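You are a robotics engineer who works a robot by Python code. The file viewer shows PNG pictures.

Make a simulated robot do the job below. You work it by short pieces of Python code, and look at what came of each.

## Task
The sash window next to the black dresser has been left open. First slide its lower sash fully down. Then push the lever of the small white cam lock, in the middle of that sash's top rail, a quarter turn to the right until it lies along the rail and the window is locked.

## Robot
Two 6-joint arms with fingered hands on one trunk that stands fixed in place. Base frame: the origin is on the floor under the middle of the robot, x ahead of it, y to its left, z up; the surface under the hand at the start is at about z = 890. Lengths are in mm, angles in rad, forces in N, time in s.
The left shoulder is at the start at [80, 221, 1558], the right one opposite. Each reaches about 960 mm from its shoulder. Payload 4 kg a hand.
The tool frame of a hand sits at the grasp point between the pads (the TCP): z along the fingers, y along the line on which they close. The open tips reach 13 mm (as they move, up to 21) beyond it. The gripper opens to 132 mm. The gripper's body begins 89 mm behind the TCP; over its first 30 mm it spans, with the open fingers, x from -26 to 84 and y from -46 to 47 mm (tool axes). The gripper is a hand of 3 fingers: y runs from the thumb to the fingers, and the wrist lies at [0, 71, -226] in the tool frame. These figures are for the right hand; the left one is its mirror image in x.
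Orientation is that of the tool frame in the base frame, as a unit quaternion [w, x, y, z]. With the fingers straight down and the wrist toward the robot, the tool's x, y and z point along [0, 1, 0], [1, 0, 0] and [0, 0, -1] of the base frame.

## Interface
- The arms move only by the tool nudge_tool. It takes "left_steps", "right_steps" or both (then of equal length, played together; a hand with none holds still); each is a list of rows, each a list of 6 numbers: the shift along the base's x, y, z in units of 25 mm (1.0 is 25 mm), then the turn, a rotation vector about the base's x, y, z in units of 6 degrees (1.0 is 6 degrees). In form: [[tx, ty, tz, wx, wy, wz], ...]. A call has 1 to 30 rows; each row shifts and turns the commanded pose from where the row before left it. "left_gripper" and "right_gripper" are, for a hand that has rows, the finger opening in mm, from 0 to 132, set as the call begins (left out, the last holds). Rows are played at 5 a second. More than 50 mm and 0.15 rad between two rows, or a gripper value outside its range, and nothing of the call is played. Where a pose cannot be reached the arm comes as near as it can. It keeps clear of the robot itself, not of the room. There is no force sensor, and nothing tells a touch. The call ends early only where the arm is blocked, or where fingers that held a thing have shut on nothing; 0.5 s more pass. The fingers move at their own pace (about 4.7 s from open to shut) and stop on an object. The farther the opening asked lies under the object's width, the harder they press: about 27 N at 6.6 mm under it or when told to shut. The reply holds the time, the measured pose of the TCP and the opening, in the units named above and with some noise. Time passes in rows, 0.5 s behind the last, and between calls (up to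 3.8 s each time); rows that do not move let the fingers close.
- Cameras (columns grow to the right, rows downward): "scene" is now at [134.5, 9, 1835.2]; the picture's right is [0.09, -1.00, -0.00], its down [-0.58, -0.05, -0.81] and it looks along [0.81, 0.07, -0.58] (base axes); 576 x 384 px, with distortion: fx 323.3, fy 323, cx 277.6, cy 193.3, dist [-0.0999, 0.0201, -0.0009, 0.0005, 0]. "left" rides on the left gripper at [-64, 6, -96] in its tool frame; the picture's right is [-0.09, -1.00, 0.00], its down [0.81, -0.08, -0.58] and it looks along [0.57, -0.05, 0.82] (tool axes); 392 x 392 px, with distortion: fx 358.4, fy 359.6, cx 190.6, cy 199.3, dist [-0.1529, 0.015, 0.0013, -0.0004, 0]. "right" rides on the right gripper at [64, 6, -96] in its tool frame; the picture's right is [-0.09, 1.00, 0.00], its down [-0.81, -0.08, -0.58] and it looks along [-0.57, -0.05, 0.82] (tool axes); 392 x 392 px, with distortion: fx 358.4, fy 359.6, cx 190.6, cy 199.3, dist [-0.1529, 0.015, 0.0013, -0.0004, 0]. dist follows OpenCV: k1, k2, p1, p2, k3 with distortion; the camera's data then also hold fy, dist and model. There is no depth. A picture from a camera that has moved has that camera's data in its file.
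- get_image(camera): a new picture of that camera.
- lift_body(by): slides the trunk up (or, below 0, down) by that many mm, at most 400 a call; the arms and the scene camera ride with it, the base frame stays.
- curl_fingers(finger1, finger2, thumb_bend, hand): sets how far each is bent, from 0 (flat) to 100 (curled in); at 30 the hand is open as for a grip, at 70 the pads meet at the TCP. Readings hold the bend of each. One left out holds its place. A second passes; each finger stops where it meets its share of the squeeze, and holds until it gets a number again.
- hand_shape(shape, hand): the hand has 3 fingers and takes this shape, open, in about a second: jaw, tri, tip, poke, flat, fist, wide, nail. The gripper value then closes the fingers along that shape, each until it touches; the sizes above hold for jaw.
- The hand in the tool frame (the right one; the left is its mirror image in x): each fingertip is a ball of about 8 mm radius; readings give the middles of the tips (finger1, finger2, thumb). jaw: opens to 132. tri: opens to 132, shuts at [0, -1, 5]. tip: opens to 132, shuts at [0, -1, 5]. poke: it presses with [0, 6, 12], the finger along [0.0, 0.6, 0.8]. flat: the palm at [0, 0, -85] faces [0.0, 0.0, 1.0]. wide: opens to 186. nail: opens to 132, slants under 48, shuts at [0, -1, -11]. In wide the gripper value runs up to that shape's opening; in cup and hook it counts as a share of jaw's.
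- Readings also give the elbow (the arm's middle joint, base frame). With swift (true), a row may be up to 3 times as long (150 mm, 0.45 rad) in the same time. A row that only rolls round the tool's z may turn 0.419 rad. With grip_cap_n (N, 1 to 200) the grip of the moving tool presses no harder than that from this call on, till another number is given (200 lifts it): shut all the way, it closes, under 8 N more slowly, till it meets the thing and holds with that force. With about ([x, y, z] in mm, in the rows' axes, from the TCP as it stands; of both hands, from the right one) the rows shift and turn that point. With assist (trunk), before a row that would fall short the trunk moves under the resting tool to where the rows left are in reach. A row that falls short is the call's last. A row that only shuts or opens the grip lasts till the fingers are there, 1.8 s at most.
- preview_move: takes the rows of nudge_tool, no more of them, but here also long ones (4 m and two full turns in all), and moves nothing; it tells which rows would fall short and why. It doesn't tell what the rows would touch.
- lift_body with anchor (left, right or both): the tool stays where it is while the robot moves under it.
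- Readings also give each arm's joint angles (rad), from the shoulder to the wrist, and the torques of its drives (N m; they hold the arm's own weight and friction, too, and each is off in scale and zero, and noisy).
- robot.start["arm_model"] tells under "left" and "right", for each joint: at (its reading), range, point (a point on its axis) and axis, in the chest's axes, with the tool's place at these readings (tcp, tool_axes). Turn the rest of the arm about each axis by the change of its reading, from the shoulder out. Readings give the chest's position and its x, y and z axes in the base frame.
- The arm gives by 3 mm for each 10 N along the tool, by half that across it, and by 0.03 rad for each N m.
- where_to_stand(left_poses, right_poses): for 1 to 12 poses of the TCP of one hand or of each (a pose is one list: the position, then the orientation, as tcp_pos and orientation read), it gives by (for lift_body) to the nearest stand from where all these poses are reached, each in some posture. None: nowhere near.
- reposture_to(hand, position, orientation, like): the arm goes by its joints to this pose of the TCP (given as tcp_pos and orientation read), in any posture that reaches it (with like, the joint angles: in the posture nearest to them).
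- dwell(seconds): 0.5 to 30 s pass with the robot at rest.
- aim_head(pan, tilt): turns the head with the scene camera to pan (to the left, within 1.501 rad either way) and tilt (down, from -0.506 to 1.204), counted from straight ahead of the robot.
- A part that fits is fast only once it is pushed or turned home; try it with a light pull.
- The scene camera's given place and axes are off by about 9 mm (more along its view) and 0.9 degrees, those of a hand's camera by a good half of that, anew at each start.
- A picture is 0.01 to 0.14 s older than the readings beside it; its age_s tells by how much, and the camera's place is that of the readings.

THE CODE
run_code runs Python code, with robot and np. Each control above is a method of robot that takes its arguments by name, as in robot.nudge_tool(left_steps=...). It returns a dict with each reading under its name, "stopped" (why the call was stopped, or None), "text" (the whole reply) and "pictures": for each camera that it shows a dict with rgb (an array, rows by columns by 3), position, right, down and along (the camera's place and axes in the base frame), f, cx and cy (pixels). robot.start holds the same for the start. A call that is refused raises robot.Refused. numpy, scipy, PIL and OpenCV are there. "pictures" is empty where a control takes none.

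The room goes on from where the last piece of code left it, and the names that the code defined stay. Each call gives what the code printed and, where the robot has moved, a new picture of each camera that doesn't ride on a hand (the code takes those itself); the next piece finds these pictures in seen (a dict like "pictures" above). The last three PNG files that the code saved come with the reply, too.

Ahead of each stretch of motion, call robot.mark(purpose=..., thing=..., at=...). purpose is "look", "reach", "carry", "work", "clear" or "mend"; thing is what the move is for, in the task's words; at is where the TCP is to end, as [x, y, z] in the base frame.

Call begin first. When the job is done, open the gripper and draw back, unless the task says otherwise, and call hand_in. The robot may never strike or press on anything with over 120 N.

Request:
begin()

```text
The code runs in /workdir/runs/start0.
time: 0.0
left_tcp_pos: [599.9, 221.5, 945.4]
left_orientation: [0.0, 0.707, 0.707, 0.0]
left_gripper_width: 132.2
left_shape: jaw
left_bend: [30.0, 30.0, 30.0]
left_fingertips: [[-11.6, 73.5, 4.6], [11.5, 73.4, 4.7], [0.0, -75.5, 4.5]]
left_joint angles: [0.0, 0.681, 0.0, 0.637, 0.0, -2.012, 0.0]
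left_joint torques: [0.06, 17.88, 0.83, 6.64, 0.05, -0.59, -0.02]
left_elbow: [345.5, 222.1, 1290.5]
right_tcp_pos: [600.3, -220.8, 942.7]
right_orientation: [-0.002, 0.708, 0.707, 0.0]
right_gripper_width: 132.0
right_shape: jaw
right_bend: [30.0, 30.0, 30.0]
right_fingertips: [[12.7, 73.8, 4.2], [-11.9, 73.9, 4.7], [0.0, -74.3, 4.3]]
right_joint angles: [0.0, 0.679, 0.0, 0.637, 0.0, -2.012, 0.0]
right_joint torques: [-1.01, 22.95, 0.57, 6.25, -0.04, -0.77, -0.03]
right_elbow: [345.7, -223.2, 1293.7]
trunk travel left (down, up): [-811.0, 29.0]
chest position: [5.8, -0.2, 1560.8]
chest axes: [[1.0, 0.0, -0.0036], [0.0, 1.0, 0.0], [0.0036, 0.0, 1.0]]
head pan, tilt: [0.091, 0.616]
at 0 s; pictures: scene
```

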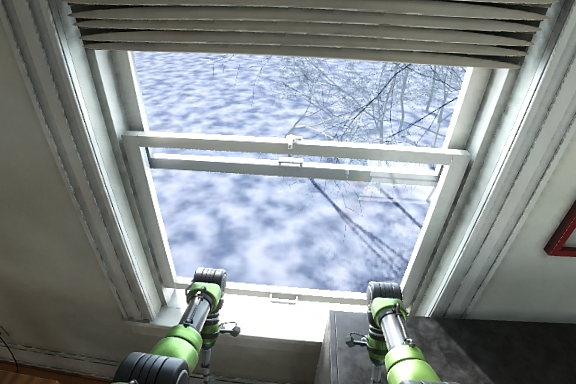

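```python
from PIL import Image
import cv2, json
print(robot.start.keys())
print(robot.start['arm_model'])
def cam(name):
    r = robot.get_image(camera=name)
    return r['pictures'][name]
P0 = cam('scene')
print({k:v for k,v in P0.items() if k!='rgb'})
def save(p,fn,s=2,box=None):
    im = Image.fromarray(p['rgb'] if isinstance(p,dict) else p)
    if box: im = im.crop(box)
    im = im.resize((int(im.width*s),int(im.height*s)),Image.BICUBIC); im.save(fn)
save(P0,'s0.png',2.5)
L0=cam('left');R0=cam('right')
save(np.hstack([L0['rgb'],R0['rgb']]),'lr0.png',2)
save(P0,'s0z.png',8,(230,110,350,190))
```

```text
dict_keys(['stopped', 'text', 'time', 'left_tcp_pos', 'left_orientation', 'left_gripper_width', 'left_shape', 'left_bend', 'left_fingertips', 'left_joint angles', 'left_joint torques', 'left_elbow', 'right_tcp_pos', 'right_orientation', 'right_gripper_width', 'right_shape', 'right_bend', 'right_fingertips', 'right_joint angles', 'right_joint torques', 'right_elbow', 'trunk travel left (down, up)', 'chest position', 'chest axes', 'head pan, tilt', 'pictures', 'arm_model'])
{'left': {'at': [-0.00017, 0.68033, 0.0, 0.63739, -0.00035, -2.01306, -0.00035], 'range': [[-1.8675, 1.8675], [-1.15192, 2.16421], [0.0, 0.0], [0.03491, 2.56563], [-2.86234, 2.86234], [-2.00713, 2.00713], [-3.00197, 3.00197]], 'point': [[74.0, 220.8, 100.0], [74.4, 220.8, -3.6], [145.5, 220.8, -90.8], [340.8, 220.8, -270.3], [437.4, 220.8, -334.1], [662.8, 220.8, -391.5], [618.1, 220.8, -445.4]], 'axis': [[-0.0036, 0.0, 1.0], [-0.0001, -1.0, 0.0], [0.0, 0.0, 0.0], [-0.0001, -1.0, 0.0], [-0.969, 0.0001, 0.2469], [-0.0002, -1.0, -0.0003], [0.6379, -0.0003, 0.7702]], 'slides': [False, False, False, False, False, False, False], 'tcp': [593.5, 220.8, -617.6], 'tool_axes': [[0.0004, 1.0, 0.0001], [1.0, -0.0004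, 0.0064], [0.0064, 0.0001, -1.0]]}, 'right': {'at': [0.0, 0.67963, 0.0, 0.63757, -0.00017, -2.01306, 0.0], 'range': [[-1.8675, 1.8675], [-1.15192, 2.16421], [0.0, 0.0], [0.03491, 2.56563], [-2.86234, 2.86234], [-2.00713, 2.00713], [-3.00197, 3.00197]], 'point': [[74.0, -220.8, 100.0], [74.4, -220.8, -3.6], [145.4, -220.8, -90.8], [340.6, -220.8, -270.4], [437.2, -220.9, -334.3], [662.6, -220.9, -391.8], [617.9, -220.9, -445.7]], 'axis': [[0.0036, 0.0, -1.0], [-0.0001, -1.0, 0.0], [0.0, 0.0, 0.0], [-0.0001, -1.0, 0.0], [0.9689, 0.0, -0.2474], [0.0, -1.0, 0.0001], [-0.6382, -0.0001, -0.7699]], 'slides': [False, False, False, False, False, False, False], 'tcp': [593.2, -220.9, -617.8], 'tool_axes': [[0.0001, 1.0, -0.0001], [1.0, -0.0001, 0.006], [0.006, -0.0001, -1.0]]}}
{'position': array([ 134.5,    9. , 1835.2]), 'right': array([ 9.140e-02, -9.958e-01, -3.000e-04]), 'down': array([-0.5777, -0.0528, -0.8145]), 'along': array([ 0.8111,  0.0747, -0.5801]), 'f': 323.3, 'cx': 277.6, 'cy': 193.3, 'fy': 323.0, 'dist': array([-0.0999,  0.0201, -0.0009,  0.0005,  0.    ]), 'model': 'radial', 'age_s': 0.046}
at 0 s; pictures: s0.png, lr0.png, s0z.png
```

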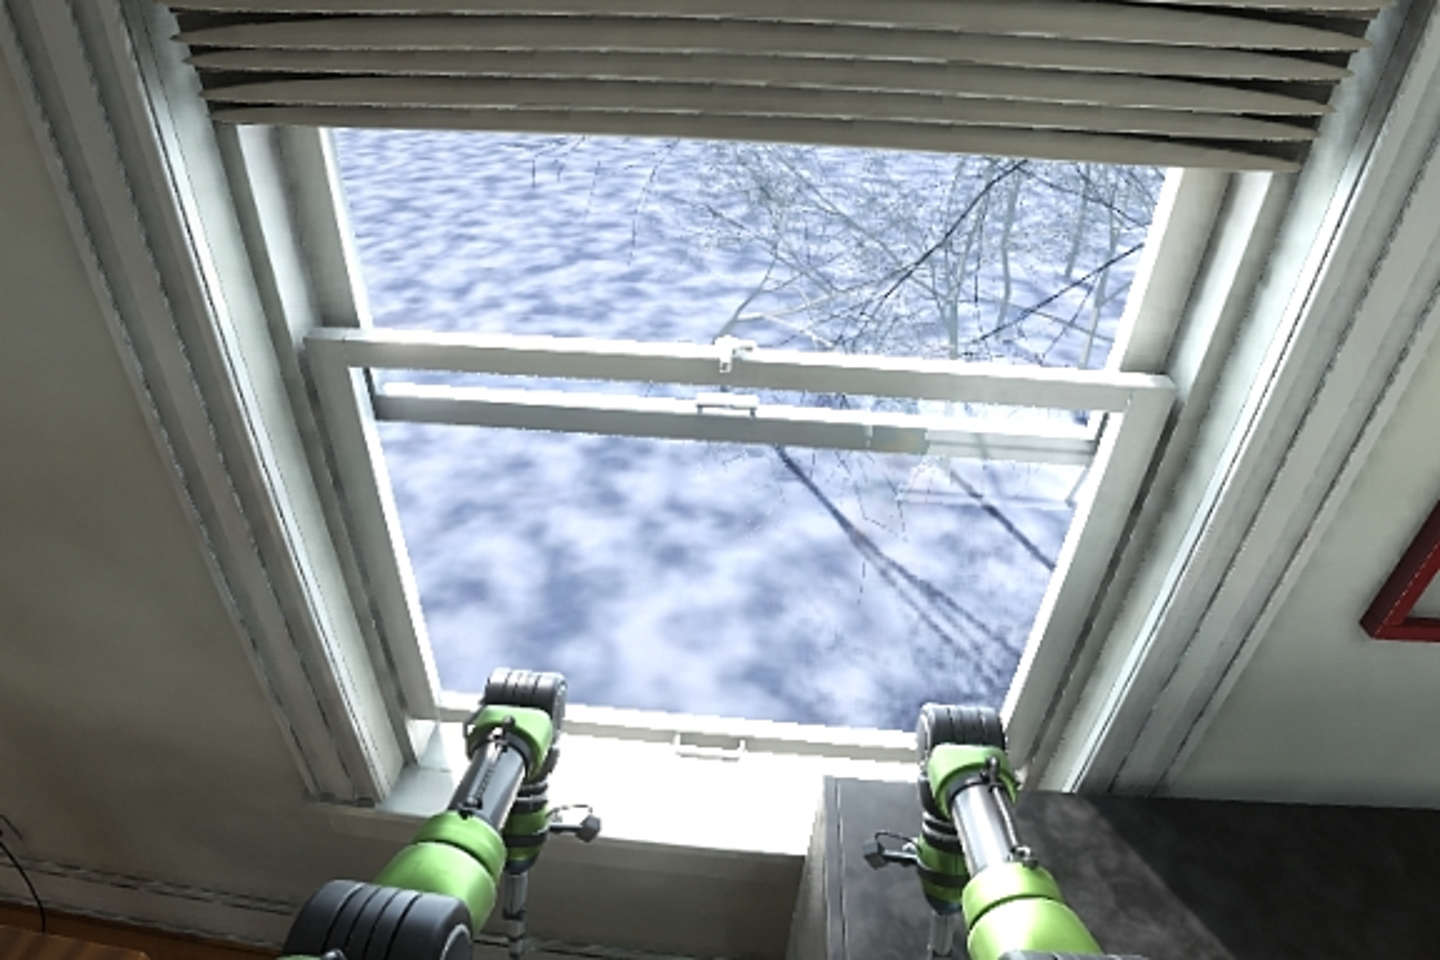

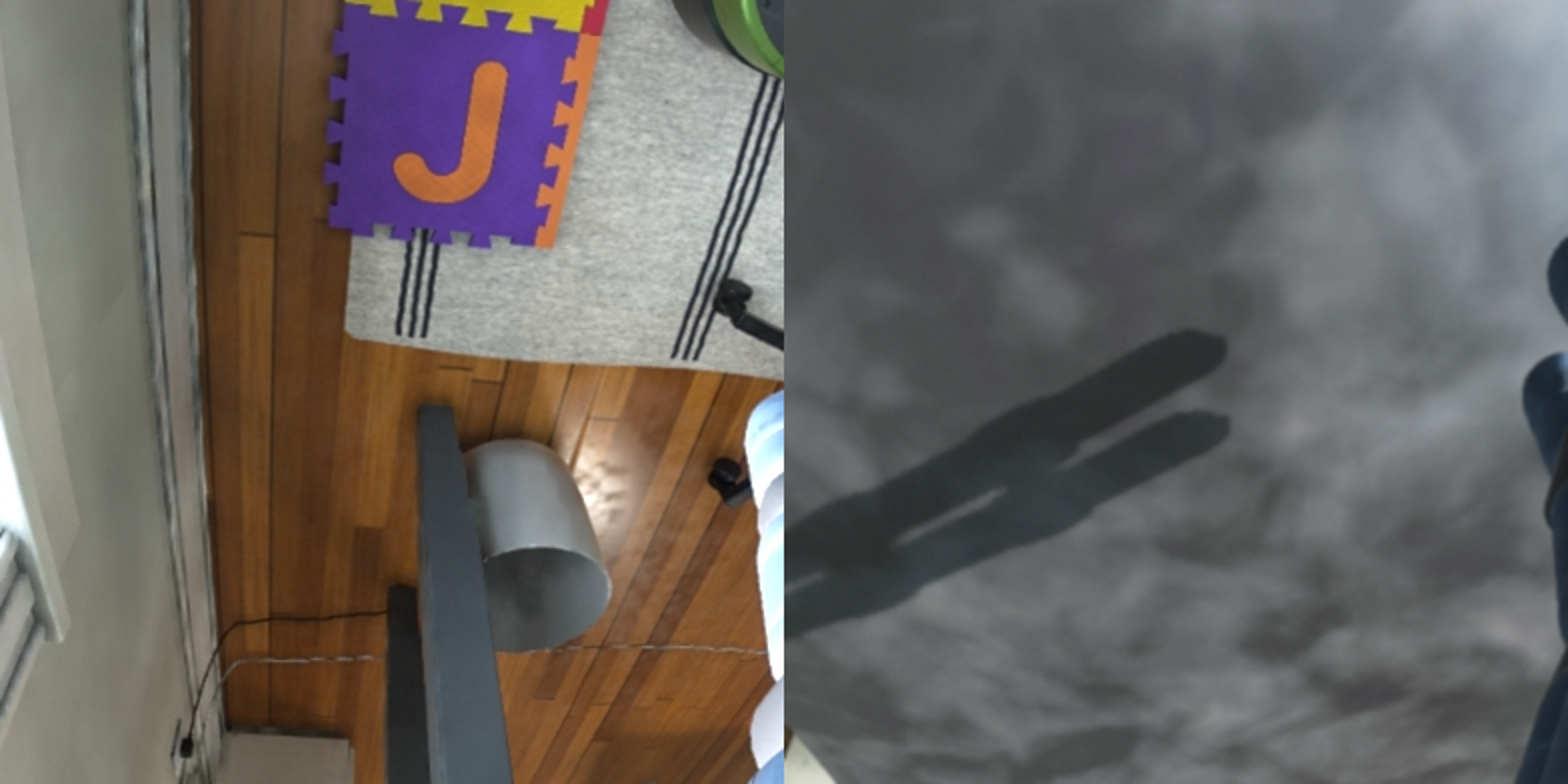

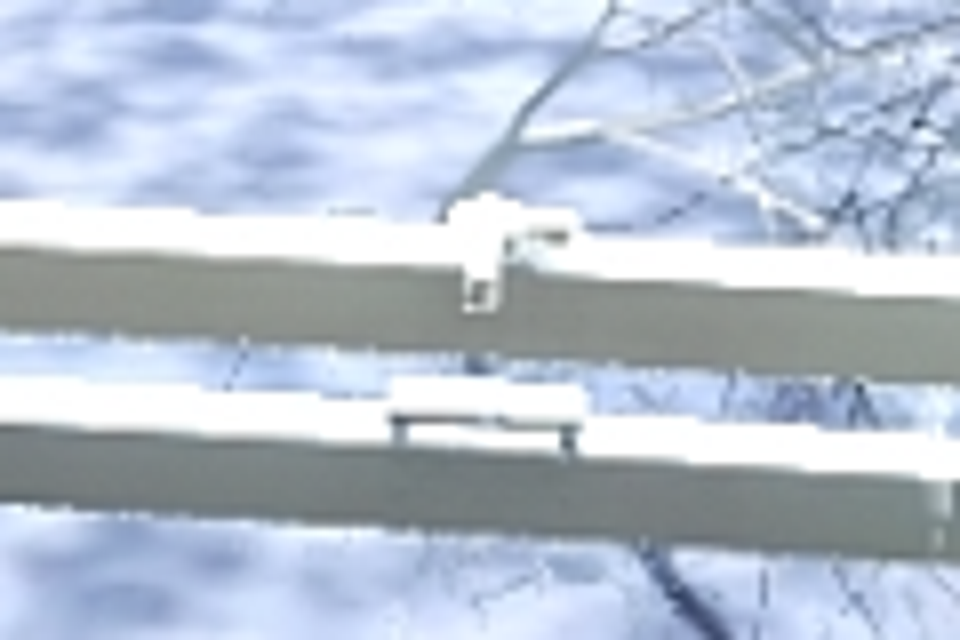

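```python
def Kd(p):
    return np.array([[p['f'],0,p['cx']],[0,p.get('fy',p['f']),p['cy']],[0,0,1]]), np.array(p['dist'],float)
def ray(p,u,v):
    K,d=Kd(p)
    x,y=cv2.undistortPointsIter(np.array([[[u,v]]],float),K,d,None,None,(cv2.TERM_CRITERIA_COUNT,50,0))[0,0]
    r=np.array(p['right'])*x+np.array(p['down'])*y+np.array(p['along'])
    return np.array(p['position'],float), r/np.linalg.norm(r)
def hit(p,u,v,ax,val):
    o,r=ray(p,u,v); return o+r*(val-o[ax])/r[ax]
def proj(p,X):
    X=np.atleast_2d(np.array(X,float))-np.array(p['position'])
    Xc=np.stack([X@np.array(p['right']),X@np.array(p['down']),X@np.array(p['along'])],1)
    K,d=Kd(p)
    return cv2.projectPoints(Xc,np.zeros(3),np.zeros(3),K,d)[0][:,0]
def tri(obs):
    A=np.zeros((3,3));b=np.zeros(3);rs=[]
    for p,u,v in obs:
        o,r=ray(p,u,v);M=np.eye(3)-np.outer(r,r);A+=M;b+=M@o;rs.append((o,M))
    X=np.linalg.solve(A,b)
    return X,[float(np.linalg.norm(M@(X-o))) for o,M in rs]
np.set_printoptions(precision=1,suppress=True)
print('floor/baseboard', [hit(L0,u/2,v/2,2,0) for u,v in [(192,20),(203,400),(222,720)]])
print('dresser back', [hit(P0,u/2.5,v/2.5,2,890) for u,v in [(824,777),(1100,795),(1430,810),(790,955)]])
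print(L0['position'],L0['along'])
print('sill corner', tri([(L0,62/2,640/2),(P0,305/2.5,797/2.5)]))
for x in (800,850,900,950):
    print(x,[hit(P0,u/2.5,v/2.5,0,x) for u,v in [(305,338),(1175,390),(725,360),(710,735),(410,718)]])
save(P0,'a.png',6,(100,250,340,370))
save(P0,'b.png',6,(300,250,540,370))
save(L0,'c.png',5,(0,190,200,392))
```

```text
floor/baseboard [array([852.5, 286.5,   0. ]), array([857.8, 917.1,   0. ]), array([ 874.7, 1993.3,    0. ])]
dresser back [array([ 791.1, -106.3,  890. ]), array([ 786.4, -477.4,  890. ]), array([ 780.2, -937.9,  890. ]), array([549.8, -61.3, 890. ])]
[ 606.2  155.9 1039.5] [-0.1  0.6 -0.8]
sill corner (array([845.9, 738.1, 638.9]), [10.822876898795734, 10.822876898795629])
800 [array([ 800. ,  449. , 1507.5]), array([ 800. , -369.9, 1491.9]), array([ 800. ,   41.8, 1499.5]), array([800. ,  49.3, 952.5]), array([800. , 466.3, 933. ])]
850 [array([ 850. ,  482.1, 1482.8]), array([ 850. , -398.4, 1466.1]), array([ 850. ,   44.3, 1474.2]), array([850. ,  52.3, 886.2]), array([850. , 500.7, 865.2])]
900 [array([ 900. ,  515.1, 1458.2]), array([ 900. , -426.9, 1440.3]), array([ 900. ,   46.7, 1449. ]), array([900. ,  55.3, 819.9]), array([900. , 535. , 797.4])]
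950 [array([ 950. ,  548.2, 1433.6]), array([ 950. , -455.3, 1414.5]), array([ 950. ,   49.2, 1423.8]), array([950. ,  58.4, 753.6]), array([950. , 569.4, 729.7])]
at 0 s; pictures: a.png, b.png, c.png
```

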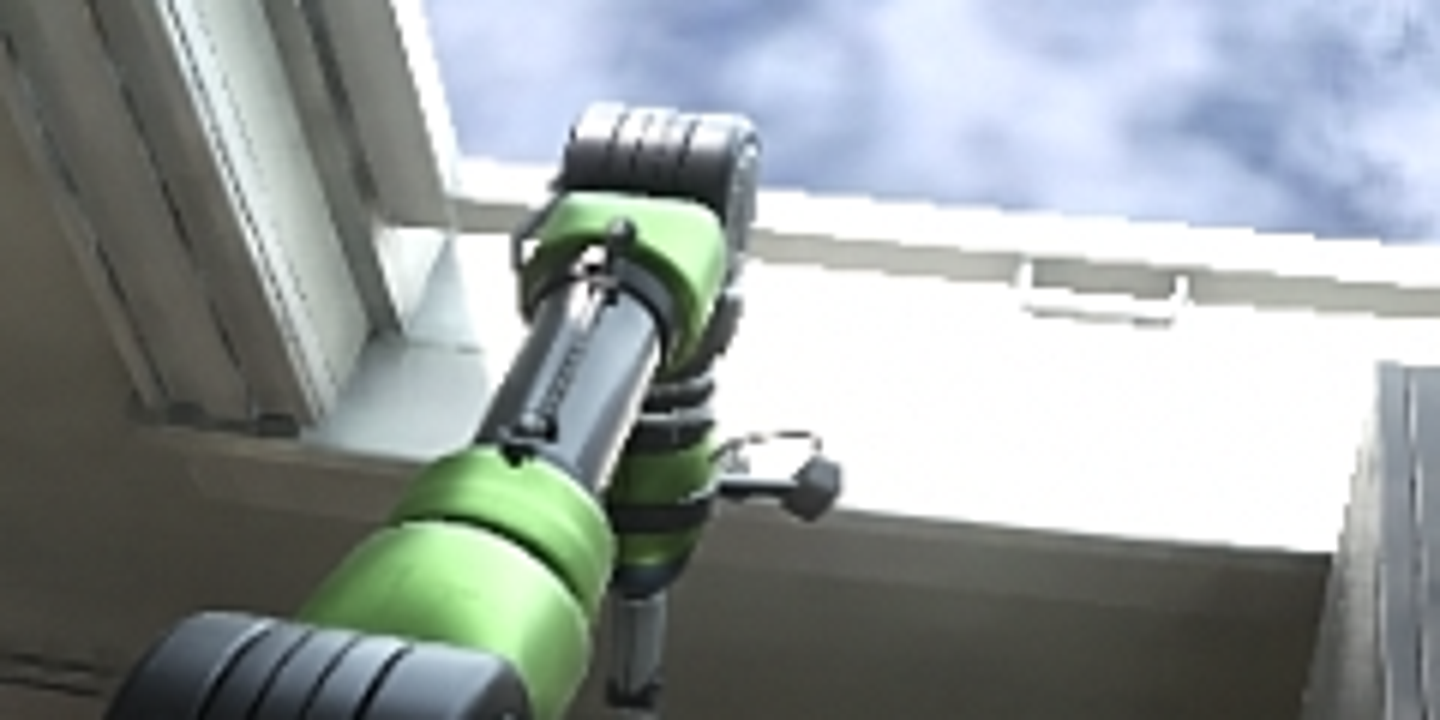

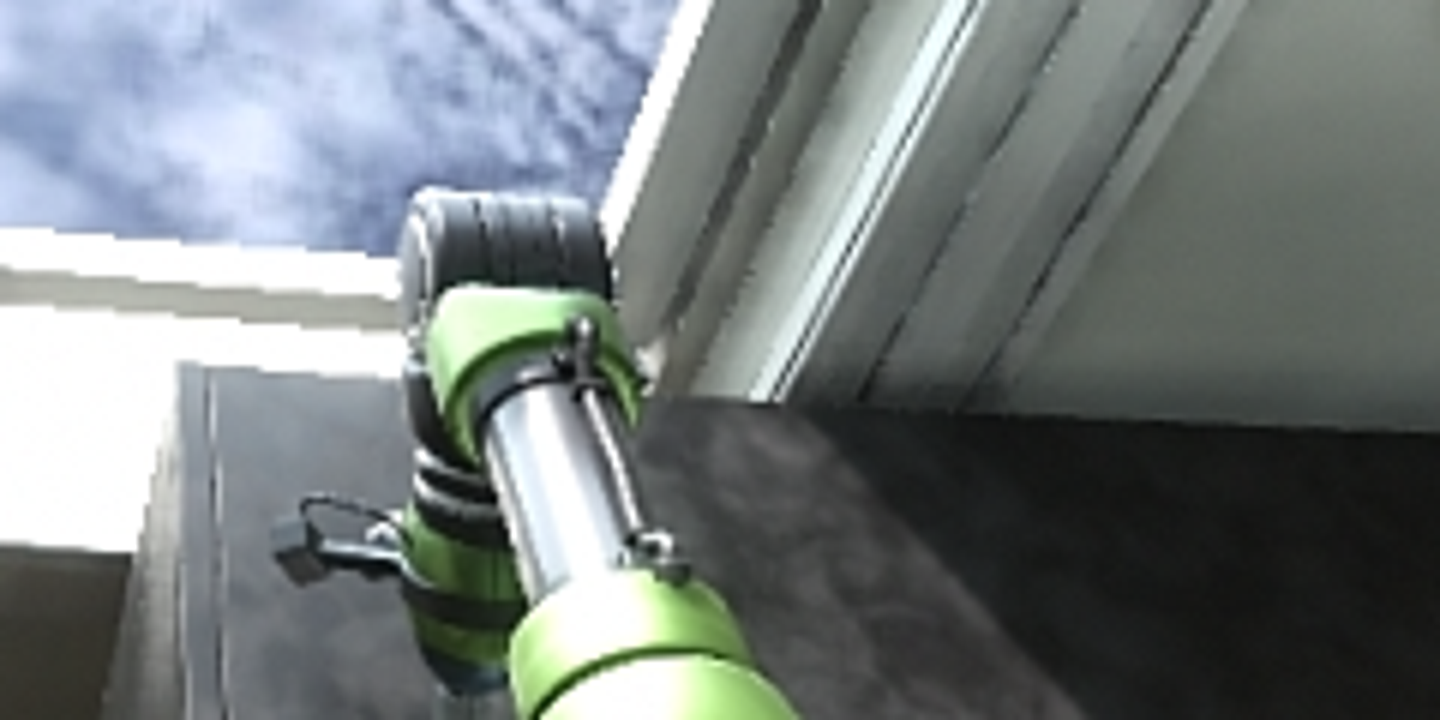

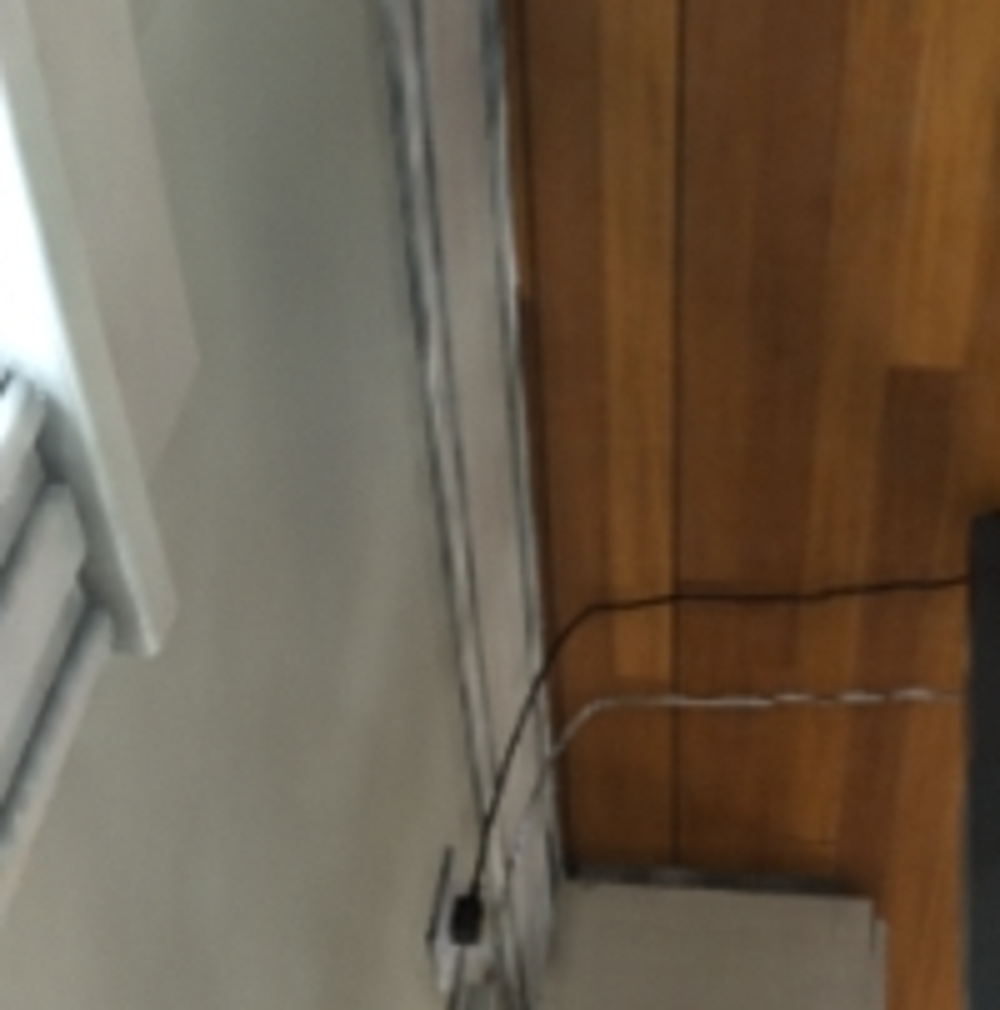

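```python
from scipy.spatial.transform import Rotation as Rot, Slerp
from scipy.optimize import least_squares
print('casing inner foot', tri([(L0,40/5,190+390/5),(P0,100+305/6,250+432/6)]))
print('sill corner', tri([(L0,153/5,190+652/5),(P0,100+130/6,250+425/6)]))
for z in (630,650,670):
    print(z,hit(P0,166.7,305.8,2,z), hit(P0,100+1000/6,250+520/6,2,z))
AM=robot.start['arm_model']
def fk(q,side='left',st=None):
    st=st or robot.start
    m=AM[side]; R=np.eye(3); t=np.zeros(3); pts=[]
    for i in range(7):
        a=np.array(m['axis'][i]); p=np.array(m['point'][i])
        pts.append(R@p+t)
        if np.linalg.norm(a)<.5: continue
        Ri=Rot.from_rotvec(a/np.linalg.norm(a)*(q[i]-m['at'][i])).as_matrix()
        t=R@(p-Ri@p)+t; R=R@Ri
    C=np.array(st['chest axes']).T; c=np.array(st['chest position'])
    return C@(R@np.array(m['tcp'])+t)+c, C@R@np.array(m['tool_axes']).T, [C@p+c for p in pts]
def ik(p,R,q0,side='left',st=None):
    idx=[0,1,3,4,5,6]; rg=np.array(AM[side]['range'])[idx]
    def f(x):
        q=np.zeros(7);q[idx]=x
        pp,RR,_=fk(q,side,st)
        return np.r_[pp-p,300*Rot.from_matrix(RR@R.T).as_rotvec()]
    s=least_squares(f,np.clip(np.array(q0)[idx],rg[:,0]+1e-4,rg[:,1]-1e-4),bounds=(rg[:,0],rg[:,1]))
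    q=np.zeros(7);q[idx]=s.x
    return q,np.linalg.norm(s.fun)
def ori(pitch,yaw,roll=0):
    # roll 0: camera on top (left hand)
    B=np.array([[0,0,-1],[0,1,0],[1,0,0]],float).T
    return Rot.from_euler('z',yaw,degrees=True).as_matrix()@Rot.from_euler('y',pitch,degrees=True).as_matrix()@B@Rot.from_euler('z',roll,degrees=True).as_matrix()
def q2R(q): return Rot.from_quat([q[1],q[2],q[3],q[0]]).as_matrix()
def R2q(R):
    x,y,z,w=Rot.from_matrix(R).as_quat(); return [w,x,y,z]
np.set_printoptions(precision=2,suppress=True)
print(ori(0,0), ori(90,0,90))
for p in [(820,120,1480),(980,130,1420),(980,130,1320),(980,20,1340),(1000,20,1330)]:
  for pit,yaw in [(15,0),(25,0),(25,10),(35,0)]:
    q,e=ik(np.array(p),ori(pit,yaw),[0,1,0,.8,1,-.8,0])
    print(p,pit,yaw,q,round(e,1))
```

```text
casing inner foot (array([862.8, 615.5, 623. ]), [16.216171844867038, 16.216171844866935])
sill corner (array([840.9, 735.2, 640.1]), [15.385711368165737, 15.385711368165717])
630 [926.5 571.1 630. ] [827.6 117.2 630. ]
650 [913.4 561.7 650. ] [816.1 115.4 650. ]
670 [900.2 552.4 670. ] [804.6 113.6 670. ]
[[ 0.  0.  1.]
 [ 0.  1.  0.]
 [-1.  0.  0.]] [[-0.  1.  0.]
 [ 1.  0.  0.]
 [-0.  0. -1.]]
(820, 120, 1480) 15 0 [-0.06  0.72  0.    1.73  0.69 -1.22  1.31] 0.0
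(820, 120, 1480) 25 0 [-0.06  0.81  0.    1.68  0.66 -1.38  1.46] 0.0
(820, 120, 1480) 25 10 [-0.13  0.8   0.    1.7   0.44 -1.32  1.59] 0.0
(820, 120, 1480) 35 0 [-0.05  0.92  0.    1.58  0.65 -1.53  1.58] 0.0
(980, 130, 1420) 15 0 [-0.03  1.06  0.    0.83  0.97 -0.85  0.82] 0.0
(980, 130, 1420) 25 0 [-0.03  1.16  0.    0.73  0.86 -0.96  1.  ] 0.0
(980, 130, 1420) 25 10 [-0.08  1.13  0.    0.8   0.64 -0.84  1.23] 0.0
(980, 130, 1420) 35 0 [-0.03  1.34  0.    0.46  0.83 -1.02  1.07] 0.0
(980, 130, 1320) 15 0 [-0.03  1.01  0.    0.63  1.18 -0.74  0.51] 0.0
(980, 130, 1320) 25 0 [-0.03  1.1   0.    0.56  1.01 -0.82  0.76] 0.0
(980, 130, 1320) 25 10 [-0.08  1.05  0.    0.66  0.79 -0.68  1.02] 0.0
(980, 130, 1320) 35 0 [-0.03  1.32  0.    0.21  0.99 -0.84  0.8 ] 2.1
(980, 20, 1340) 15 0 [-0.19  1.09  0.    0.53  1.11 -0.58  0.59] 0.0
(980, 20, 1340) 25 0 [-0.18  1.21  0.    0.4   0.96 -0.67  0.82] 0.0
(980, 20, 1340) 25 10 [-0.24  1.19  0.    0.44  0.69 -0.51  1.12] 0.0
(980, 20, 1340) 35 0 [-0.18  1.35  0.    0.21  0.89 -0.73  0.95] 10.2
(1000, 20, 1330) 15 0 [-0.18  1.24  0.    0.21  1.38 -0.53  0.27] 12.3
(1000, 20, 1330) 25 0 [-0.18  1.29  0.    0.21  1.1  -0.6   0.65] 17.4
(1000, 20, 1330) 25 10 [-0.23  1.29  0.    0.21  0.91 -0.42  0.89] 16.0
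(1000, 20, 1330) 35 0 [-0.18  1.33  0.    0.21  0.91 -0.71  0.92] 29.9
at 0 s; pictures: none, as the robot has not moved
```

```python
cmd={'p':np.array([600.,221.,944.]),'R':ori(90,0,90)}
last=robot.start
def ease(n):
    t=np.linspace(0,1,n+1)[1:]
    return 0.35*t+0.65*(3*t*t-2*t**3)
def line(p1,R1,n,ctrl=None,p0=None,R0=None):
    p0=cmd['p'] if p0 is None else np.array(p0,float); R0=cmd['R'] if R0 is None else R0
    p1=np.array(p1,float); sl=Slerp([0,1],Rot.from_matrix([R0,R1])); out=[]
    for s in ease(n):
        s=min(s,1.)
        p=p0+(p1-p0)*s if ctrl is None else (1-s)**2*p0+2*s*(1-s)*np.array(ctrl,float)+s*s*p1
        out.append((p,sl(s).as_matrix()))
    return out
def rows(poses):
    p,R=cmd['p'],cmd['R'];o=[]
    for p1,R1 in poses:
        o.append([float(v) for v in np.r_[(p1-p)/25,np.degrees(Rot.from_matrix(R1@R.T).as_rotvec())/6]]);p,R=p1,R1
    return o
def rep(r):
    print('t',r['time'],'stopped',r['stopped'],'tcp',r['left_tcp_pos'],'cmd',cmd['p'],'rot err deg',np.degrees(Rot.from_matrix(q2R(r['left_orientation'])@cmd['R'].T).as_rotvec()))
    print('  q',r['left_joint angles'],'tau',r['left_joint torques'],'tips',r['left_fingertips'],'chest',r['chest position'])
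def go(poses,**k):
    global last
    r=robot.nudge_tool(left_steps=rows(poses),**k)
    cmd['p'],cmd['R']=poses[-1]; last=r; rep(r)
    if r['stopped']: print(r['text'])
    return r
path=line([825,125,1490],ori(25,0),22,ctrl=[700,190,1330])
q=robot.start['left_joint angles']
for p,R in path:
    q,e=ik(p,R,q);print(p,q,round(e,1),fk(q)[2][5])
print(np.abs(np.array(rows(path))).max(0))
print(robot.preview_move(left_steps=rows(path))['text'])
```

```text
[603.97 219.76 959.21] [ 0.01  0.73  0.    0.59  0.03 -2.01  0.02] 9.2 [ 679.13  225.69 1179.42]
[609.45 218.01 979.75] [ 0.02  0.76  0.    0.57  0.07 -2.01  0.04] 20.4 [ 689.83  231.99 1193.89]
[ 616.3   215.78 1004.82] [ 0.03  0.81  0.    0.53  0.12 -2.01  0.07] 33.2 [ 702.87  239.72 1212.74]
[ 624.42  213.05 1033.59] [ 0.04  0.87  0.    0.49  0.18 -2.01  0.1 ] 46.7 [ 717.55  248.68 1236.03]
[ 633.68  209.84 1065.23] [ 0.06  0.94  0.    0.44  0.24 -2.01  0.14] 60.2 [ 732.75  258.61 1263.61]
[ 643.97  206.17 1098.94] [ 0.07  1.01  0.    0.39  0.31 -2.01  0.18] 73.0 [ 747.09  269.03 1294.71]
[ 655.16  202.03 1133.95] [ 0.09  1.08  0.    0.36  0.39 -2.01  0.24] 84.8 [ 759.21  279.05 1327.65]
[ 667.12  197.46 1169.54] [ 0.07  0.59  0.    1.3   0.57 -2.01  0.54] 85.9 [ 654.93  262.11 1335.91]
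[ 679.72  192.48 1205.04] [ 0.08  0.58  0.    1.42  0.67 -2.01  0.67] 78.4 [ 642.21  266.18 1371.14]
[ 692.82  187.15 1239.87] [ 0.09  0.6   0.    1.5   0.75 -2.01  0.79] 65.6 [ 635.39  270.68 1407.11]
[ 706.25  181.5  1273.5 ] [ 0.1   0.63  0.    1.55  0.82 -2.01  0.9 ] 48.6 [ 631.4   274.51 1443.07]
[ 719.86  175.61 1305.5 ] [ 0.1   0.68  0.    1.59  0.87 -2.01  1.  ] 28.5 [ 628.66  276.71 1478.4 ]
[ 733.49  169.54 1335.51] [ 0.1   0.72  0.    1.62  0.9  -2.01  1.09] 6.2 [ 626.13  276.48 1512.52]
[ 746.95  163.4  1363.24] [ 0.09  0.75  0.    1.64  0.91 -1.95  1.16] 0.0 [ 622.43  271.01 1533.06]
[ 760.05  157.28 1388.49] [ 0.08  0.77  0.    1.66  0.89 -1.86  1.22] 0.0 [ 619.24  262.71 1546.55]
[ 772.62  151.28 1411.12] [ 0.06  0.78  0.    1.67  0.87 -1.78  1.27] 0.0 [ 617.14  252.96 1557.45]
[ 784.43  145.53 1431.04] [ 0.04  0.8   0.    1.68  0.83 -1.69  1.32] 0.0 [ 616.1   242.29 1566.06]
[ 795.29  140.15 1448.24] [ 0.02  0.81  0.    1.68  0.8  -1.62  1.36] 0.0 [ 616.02  231.26 1572.69]
[ 804.99  135.27 1462.71] [-0.    0.82  0.    1.67  0.76 -1.54  1.39] 0.0 [ 616.7   220.49 1577.65]
[ 813.32  131.03 1474.48] [-0.02  0.83  0.    1.67  0.72 -1.48  1.42] 0.0 [ 617.88  210.58 1581.26]
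[ 820.06  127.56 1483.57] [-0.03  0.83  0.    1.66  0.69 -1.43  1.44] 0.0 [ 619.24  202.15 1583.76]
[ 825.  125. 1490.] [-0.05  0.84  0.    1.66  0.67 -1.39  1.46] 0.0 [ 620.48  195.73 1585.38]
[0.55 0.25 1.42 0.51 0.51 0.79]
left hand would fall short: row 1, 2, 3, 4, 5, 6, 7, 8, 9, 10, 11, 12, 13, 14, 15, 16, 17, 18, 19, 21 (row 1: joint 5 at its end (1 is at the shoulder); short by 15.0 mm and 0.035 rad; another posture of the arm reaches the last pose; with assist the robot looks for a place from which the rows are in reach)
left fingertips at the last pose, as now bent (base frame): [[834.0, 199.0, 1499.0], [823.0, 199.0, 1477.0], [828.0, 50.0, 1488.0]]
at 0 s; pictures: scene
```

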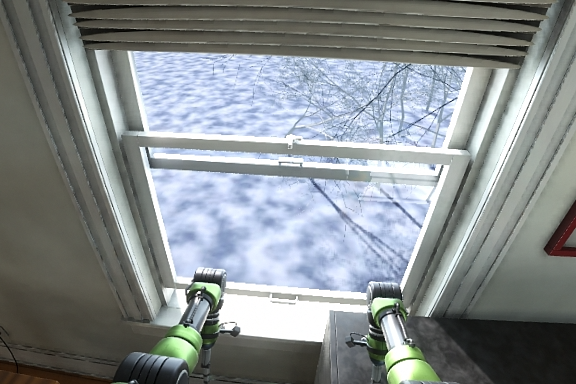

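```python
q0=np.array(robot.start['left_joint angles']); q1,e=ik(np.array([825,125,1490.]),ori(25,0),q)
pS,RS,_=fk(q0); print(pS)
path=[]
for s in ease(24):
    p,R,pts=fk(q0+(q1-q0)*s); R=Rot.from_matrix(R).as_matrix(); path.append((p,R)); print(p,pts[5])
path[-1]=(np.array([825,125,1490.]),ori(25,0))
rr=np.array(rows(path));print(np.linalg.norm(rr[:,:3],axis=1).max()*25,np.linalg.norm(rr[:,3:],axis=1).max()*6)
print(robot.preview_move(left_steps=rows(path))['text'])
```

```text
[597.59 220.64 941.24]
[608.12 219.75 946.68] [ 670.67  220.21 1174.74]
[622.09 218.51 954.48] [ 674.84  219.55 1185.  ]
[638.94 216.94 964.84] [ 679.61  218.72 1197.8 ]
[658.08 215.02 977.96] [ 684.68  217.73 1212.93]
[678.86 212.76 993.99] [ 689.71  216.6  1230.2 ]
[ 700.57  210.16 1013.03] [ 694.4   215.34 1249.37]
[ 722.52  207.2  1035.04] [ 698.45  213.97 1270.2 ]
[ 744.03  203.88 1059.92] [ 701.59  212.52 1292.4 ]
[ 764.45  200.2  1087.4 ] [ 703.6   211.   1315.66]
[ 783.24  196.15 1117.13] [ 704.31  209.45 1339.66]
[ 799.92  191.73 1148.66] [ 703.62  207.89 1364.04]
[ 814.18  186.94 1181.48] [ 701.47  206.36 1388.47]
[ 825.79  181.8  1215.02] [ 697.89  204.87 1412.59]
[ 834.69  176.35 1248.73] [ 692.94  203.45 1436.07]
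[ 840.91  170.62 1282.03] [ 686.79  202.12 1458.61]
[ 844.61  164.7  1314.42] [ 679.62  200.91 1479.92]
[ 846.03  158.67 1345.39] [ 671.68  199.82 1499.77]
[ 845.5   152.65 1374.5 ] [ 663.26  198.86 1517.96]
[ 843.39  146.78 1401.35] [ 654.66  198.03 1534.32]
[ 840.14  141.2  1425.57] [ 646.21  197.33 1548.73]
[ 836.21  136.08 1446.83] [ 638.25  196.76 1561.11]
[ 832.07  131.57 1464.85] [ 631.1   196.31 1571.38]
[ 828.19  127.83 1479.33] [ 625.08  195.97 1579.49]
[ 825.  125. 1490.] [ 620.48  195.73 1585.38]
36.09582688314277 6.514811692483402
every row is in reach
left fingertips at the last pose, as now bent (base frame): [[834.0, 199.0, 1499.0], [824.0, 199.0, 1477.0], [828.0, 50.0, 1488.0]]
at 0 s; pictures: scene
```

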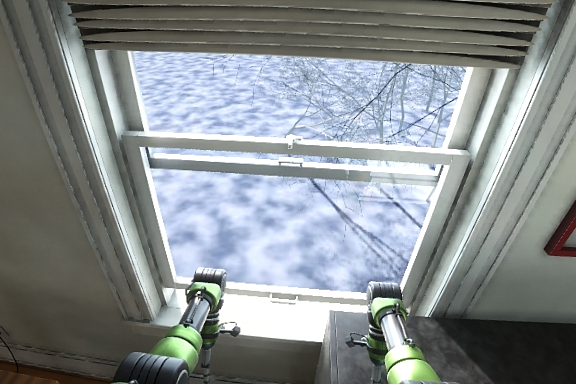

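```python
path=[]
for s in ease(24):
    qq=q0+(q1-q0)*s; qq[1]-=0.13*np.sin(np.pi*s); qq[3]+=0.22*np.sin(np.pi*s)
    p,R,pts=fk(qq); path.append((p+(1-s)*(cmd['p']-pS),Rot.from_matrix(R).as_matrix()))
path[-1]=(np.array([825,125,1490.]),ori(25,0))
print(np.array([p for p,R in path])[::2])
pv=robot.preview_move(left_steps=rows(path))['text'];print(pv)
if pv.startswith('every'):
    robot.mark(purpose='reach',thing='top rail of the lower sash',at=[825,125,1490])
    r=go(path,left_gripper=0)
    L1=cam('left');P1=cam('scene');save(L1,'l1.png',2.5);save(P1,'p1.png',2.5)
```

```text
[[ 610.27  220.1   948.78]
 [ 639.92  217.28  965.62]
 [ 677.2   213.1   994.42]
 [ 716.15  207.56 1036.77]
 [ 751.41  200.67 1091.63]
 [ 779.76  192.37 1155.22]
 [ 800.46  182.64 1222.37]
 [ 814.42  171.58 1288.33]
 [ 822.87  159.59 1349.55]
 [ 826.82  147.49 1403.4 ]
 [ 827.31  136.49 1447.51]
 [ 825.86  127.94 1479.42]]
every row is in reach
left fingertips at the last pose, as now bent (base frame): [[833.0, 199.0, 1499.0], [823.0, 199.0, 1478.0], [827.0, 50.0, 1489.0]]
t 6.2 stopped None tcp [823.8, 123.0, 1491.8] cmd [ 825.  125. 1490.] rot err deg [ 0.06  0.07 -0.1 ]
  q [-0.049, 0.826, 0.0, 1.684, 0.665, -1.405, 1.463] tau [-0.29, 18.75, 1.09, 6.47, 0.28, 0.76, -0.12] tips [[-11.4, 5.3, 5.3], [12.8, 4.9, 5.2], [0.7, -3.7, 4.2]] chest [6.0, -0.4, 1560.8]
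at 7 s; pictures: scene, l1.png, p1.png
```

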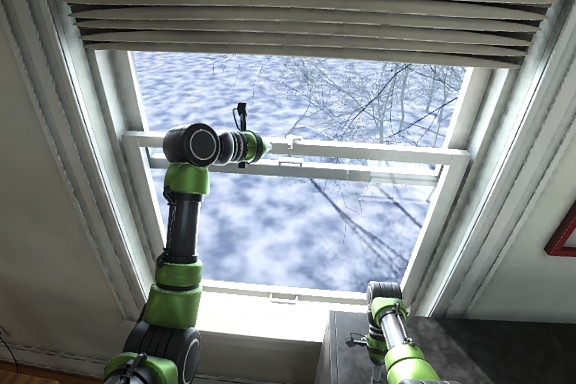

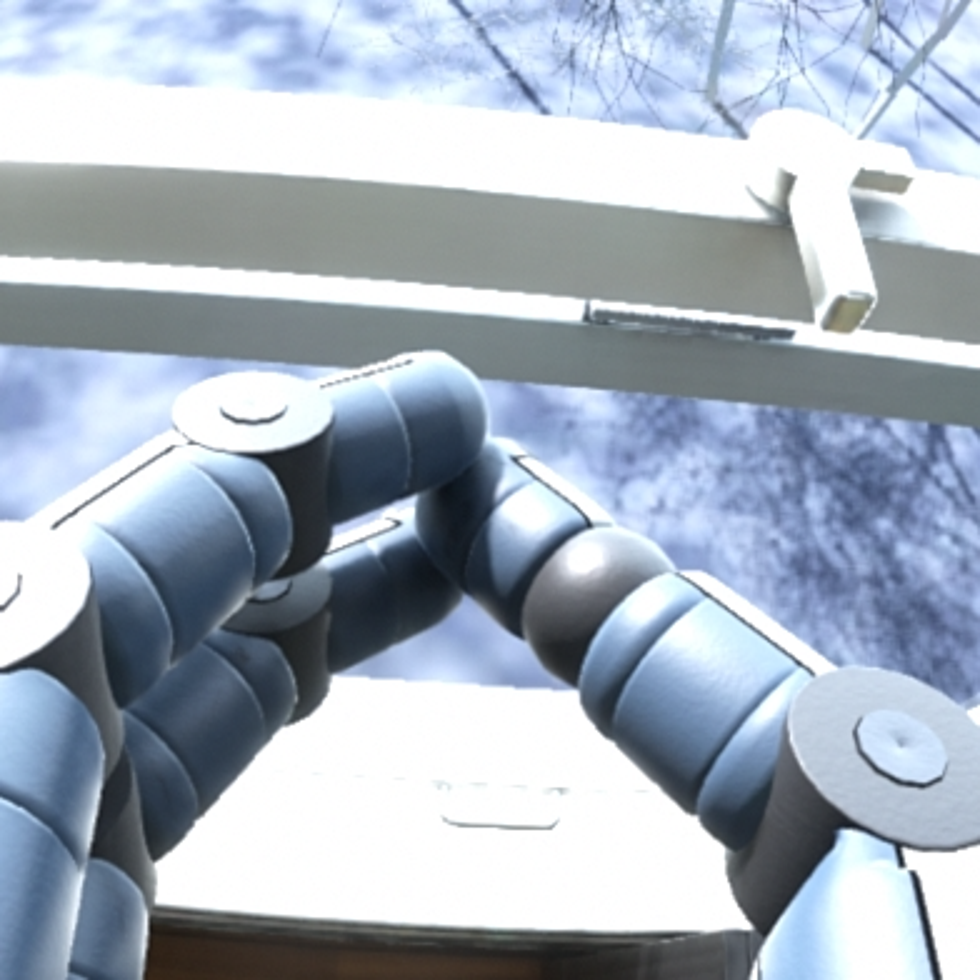

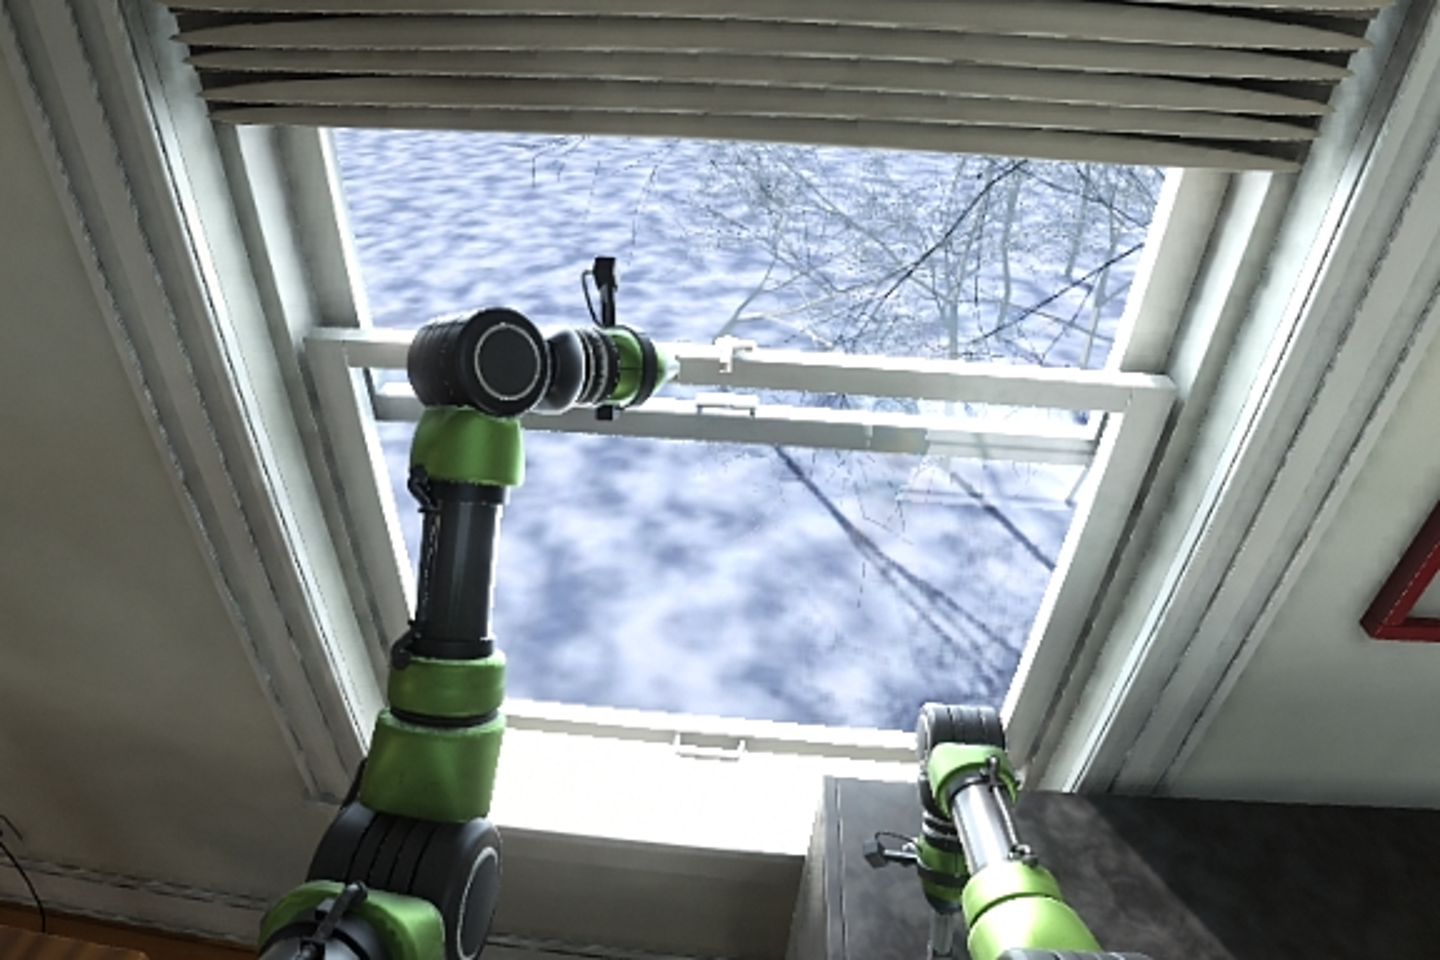

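```python
def camavg(name,n=6):
    rs=[robot.get_image(camera=name) for i in range(n)]; ps=[r['pictures'][name] for r in rs]
    p=dict(ps[0])
    for k in ('position','right','down','along'): p[k]=np.mean([x[k] for x in ps],0)
    p['rgb']=np.mean([x['rgb'] for x in ps],0).round().astype(np.uint8)
    print(name,'pos',p['position'],'sd',np.std([x['position'] for x in ps],0), [k for k in rs[0].keys()][:6])
    return p
L1=camavg('left');P1=camavg('scene')
def grid(p,fn,box,s,pts=None,gamma=1):
    a=p['rgb']
    if gamma!=1: a=(255*(a/255.)**gamma).astype(np.uint8)
    im=np.array(Image.fromarray(a).crop(box).resize((int((box[2]-box[0])*s),int((box[3]-box[1])*s)),Image.BICUBIC))
    for u in range((box[0]+9)//10*10,box[2],10):
        x=int((u+.5-box[0])*s);cv2.line(im,(x,0),(x,8),(255,0,0),1);cv2.putText(im,str(u),(x-12,22),0,.4,(255,0,0),1)
    for v in range((box[1]+9)//10*10,box[3],10):
        y=int((v+.5-box[1])*s);cv2.line(im,(0,y),(8,y),(255,0,0),1);cv2.putText(im,str(v),(10,y+4),0,.4,(255,0,0),1)
    if pts is not None:
        for u,v in proj(p,pts): cv2.circle(im,(int((u+.5-box[0])*s),int((v+.5-box[1])*s)),2,(255,0,255),-1)
    Image.fromarray(im).save(fn)
pp,RR,pts=fk(last['left_joint angles'],st=last); print(pp)
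grid(P1,'a.png',(150,90,320,180),8,[L1['position'],pts[5],pp+RR@[0,0,-138],pp+RR@[0,0,-96],pp])
grid(L1,'b.png',(220,30,392,160),7,gamma=2.5)
grid(P0,'c.png',(190,290,400,384),6,[L0['position'],R0['position'],robot.start['left_tcp_pos'],robot.start['right_tcp_pos']])
print('lever end',tri([(L1,847/2.5-.5,313/2.5-.5),(P0,230+480/8-.5,110+294/8-.5)]))
print('tongue',tri([(L1,910/2.5-.5,184/2.5-.5),(P0,230+572/8-.5,110+236/8-.5)]))
print('handle',tri([(L1,502/2.5-.5,824/2.5-.5),(P0,100+1100/6-.5,250+312/6-.5)]))
```

```text
left pos [ 763.   128.3 1589.6] sd [0. 0. 0.] ['stopped', 'text', 'taken', 'pictures']
scene pos [ 134.8    8.8 1835.1] sd [0. 0. 0.] ['stopped', 'text', 'taken', 'pictures']
[ 818.24  123.46 1488.78]
lever end (array([ 892.52,   45.  , 1450.4 ]), [4.4815693408369945, 4.481569340837412])
tongue (array([ 939.25,   17.33, 1450.44]), [4.479054880433546, 4.4790548804334165])
handle (array([902.77,  53.79, 771.3 ]), [5.870267972987403, 5.870267972987415])
at 7 s; pictures: a.png, b.png, c.png
```

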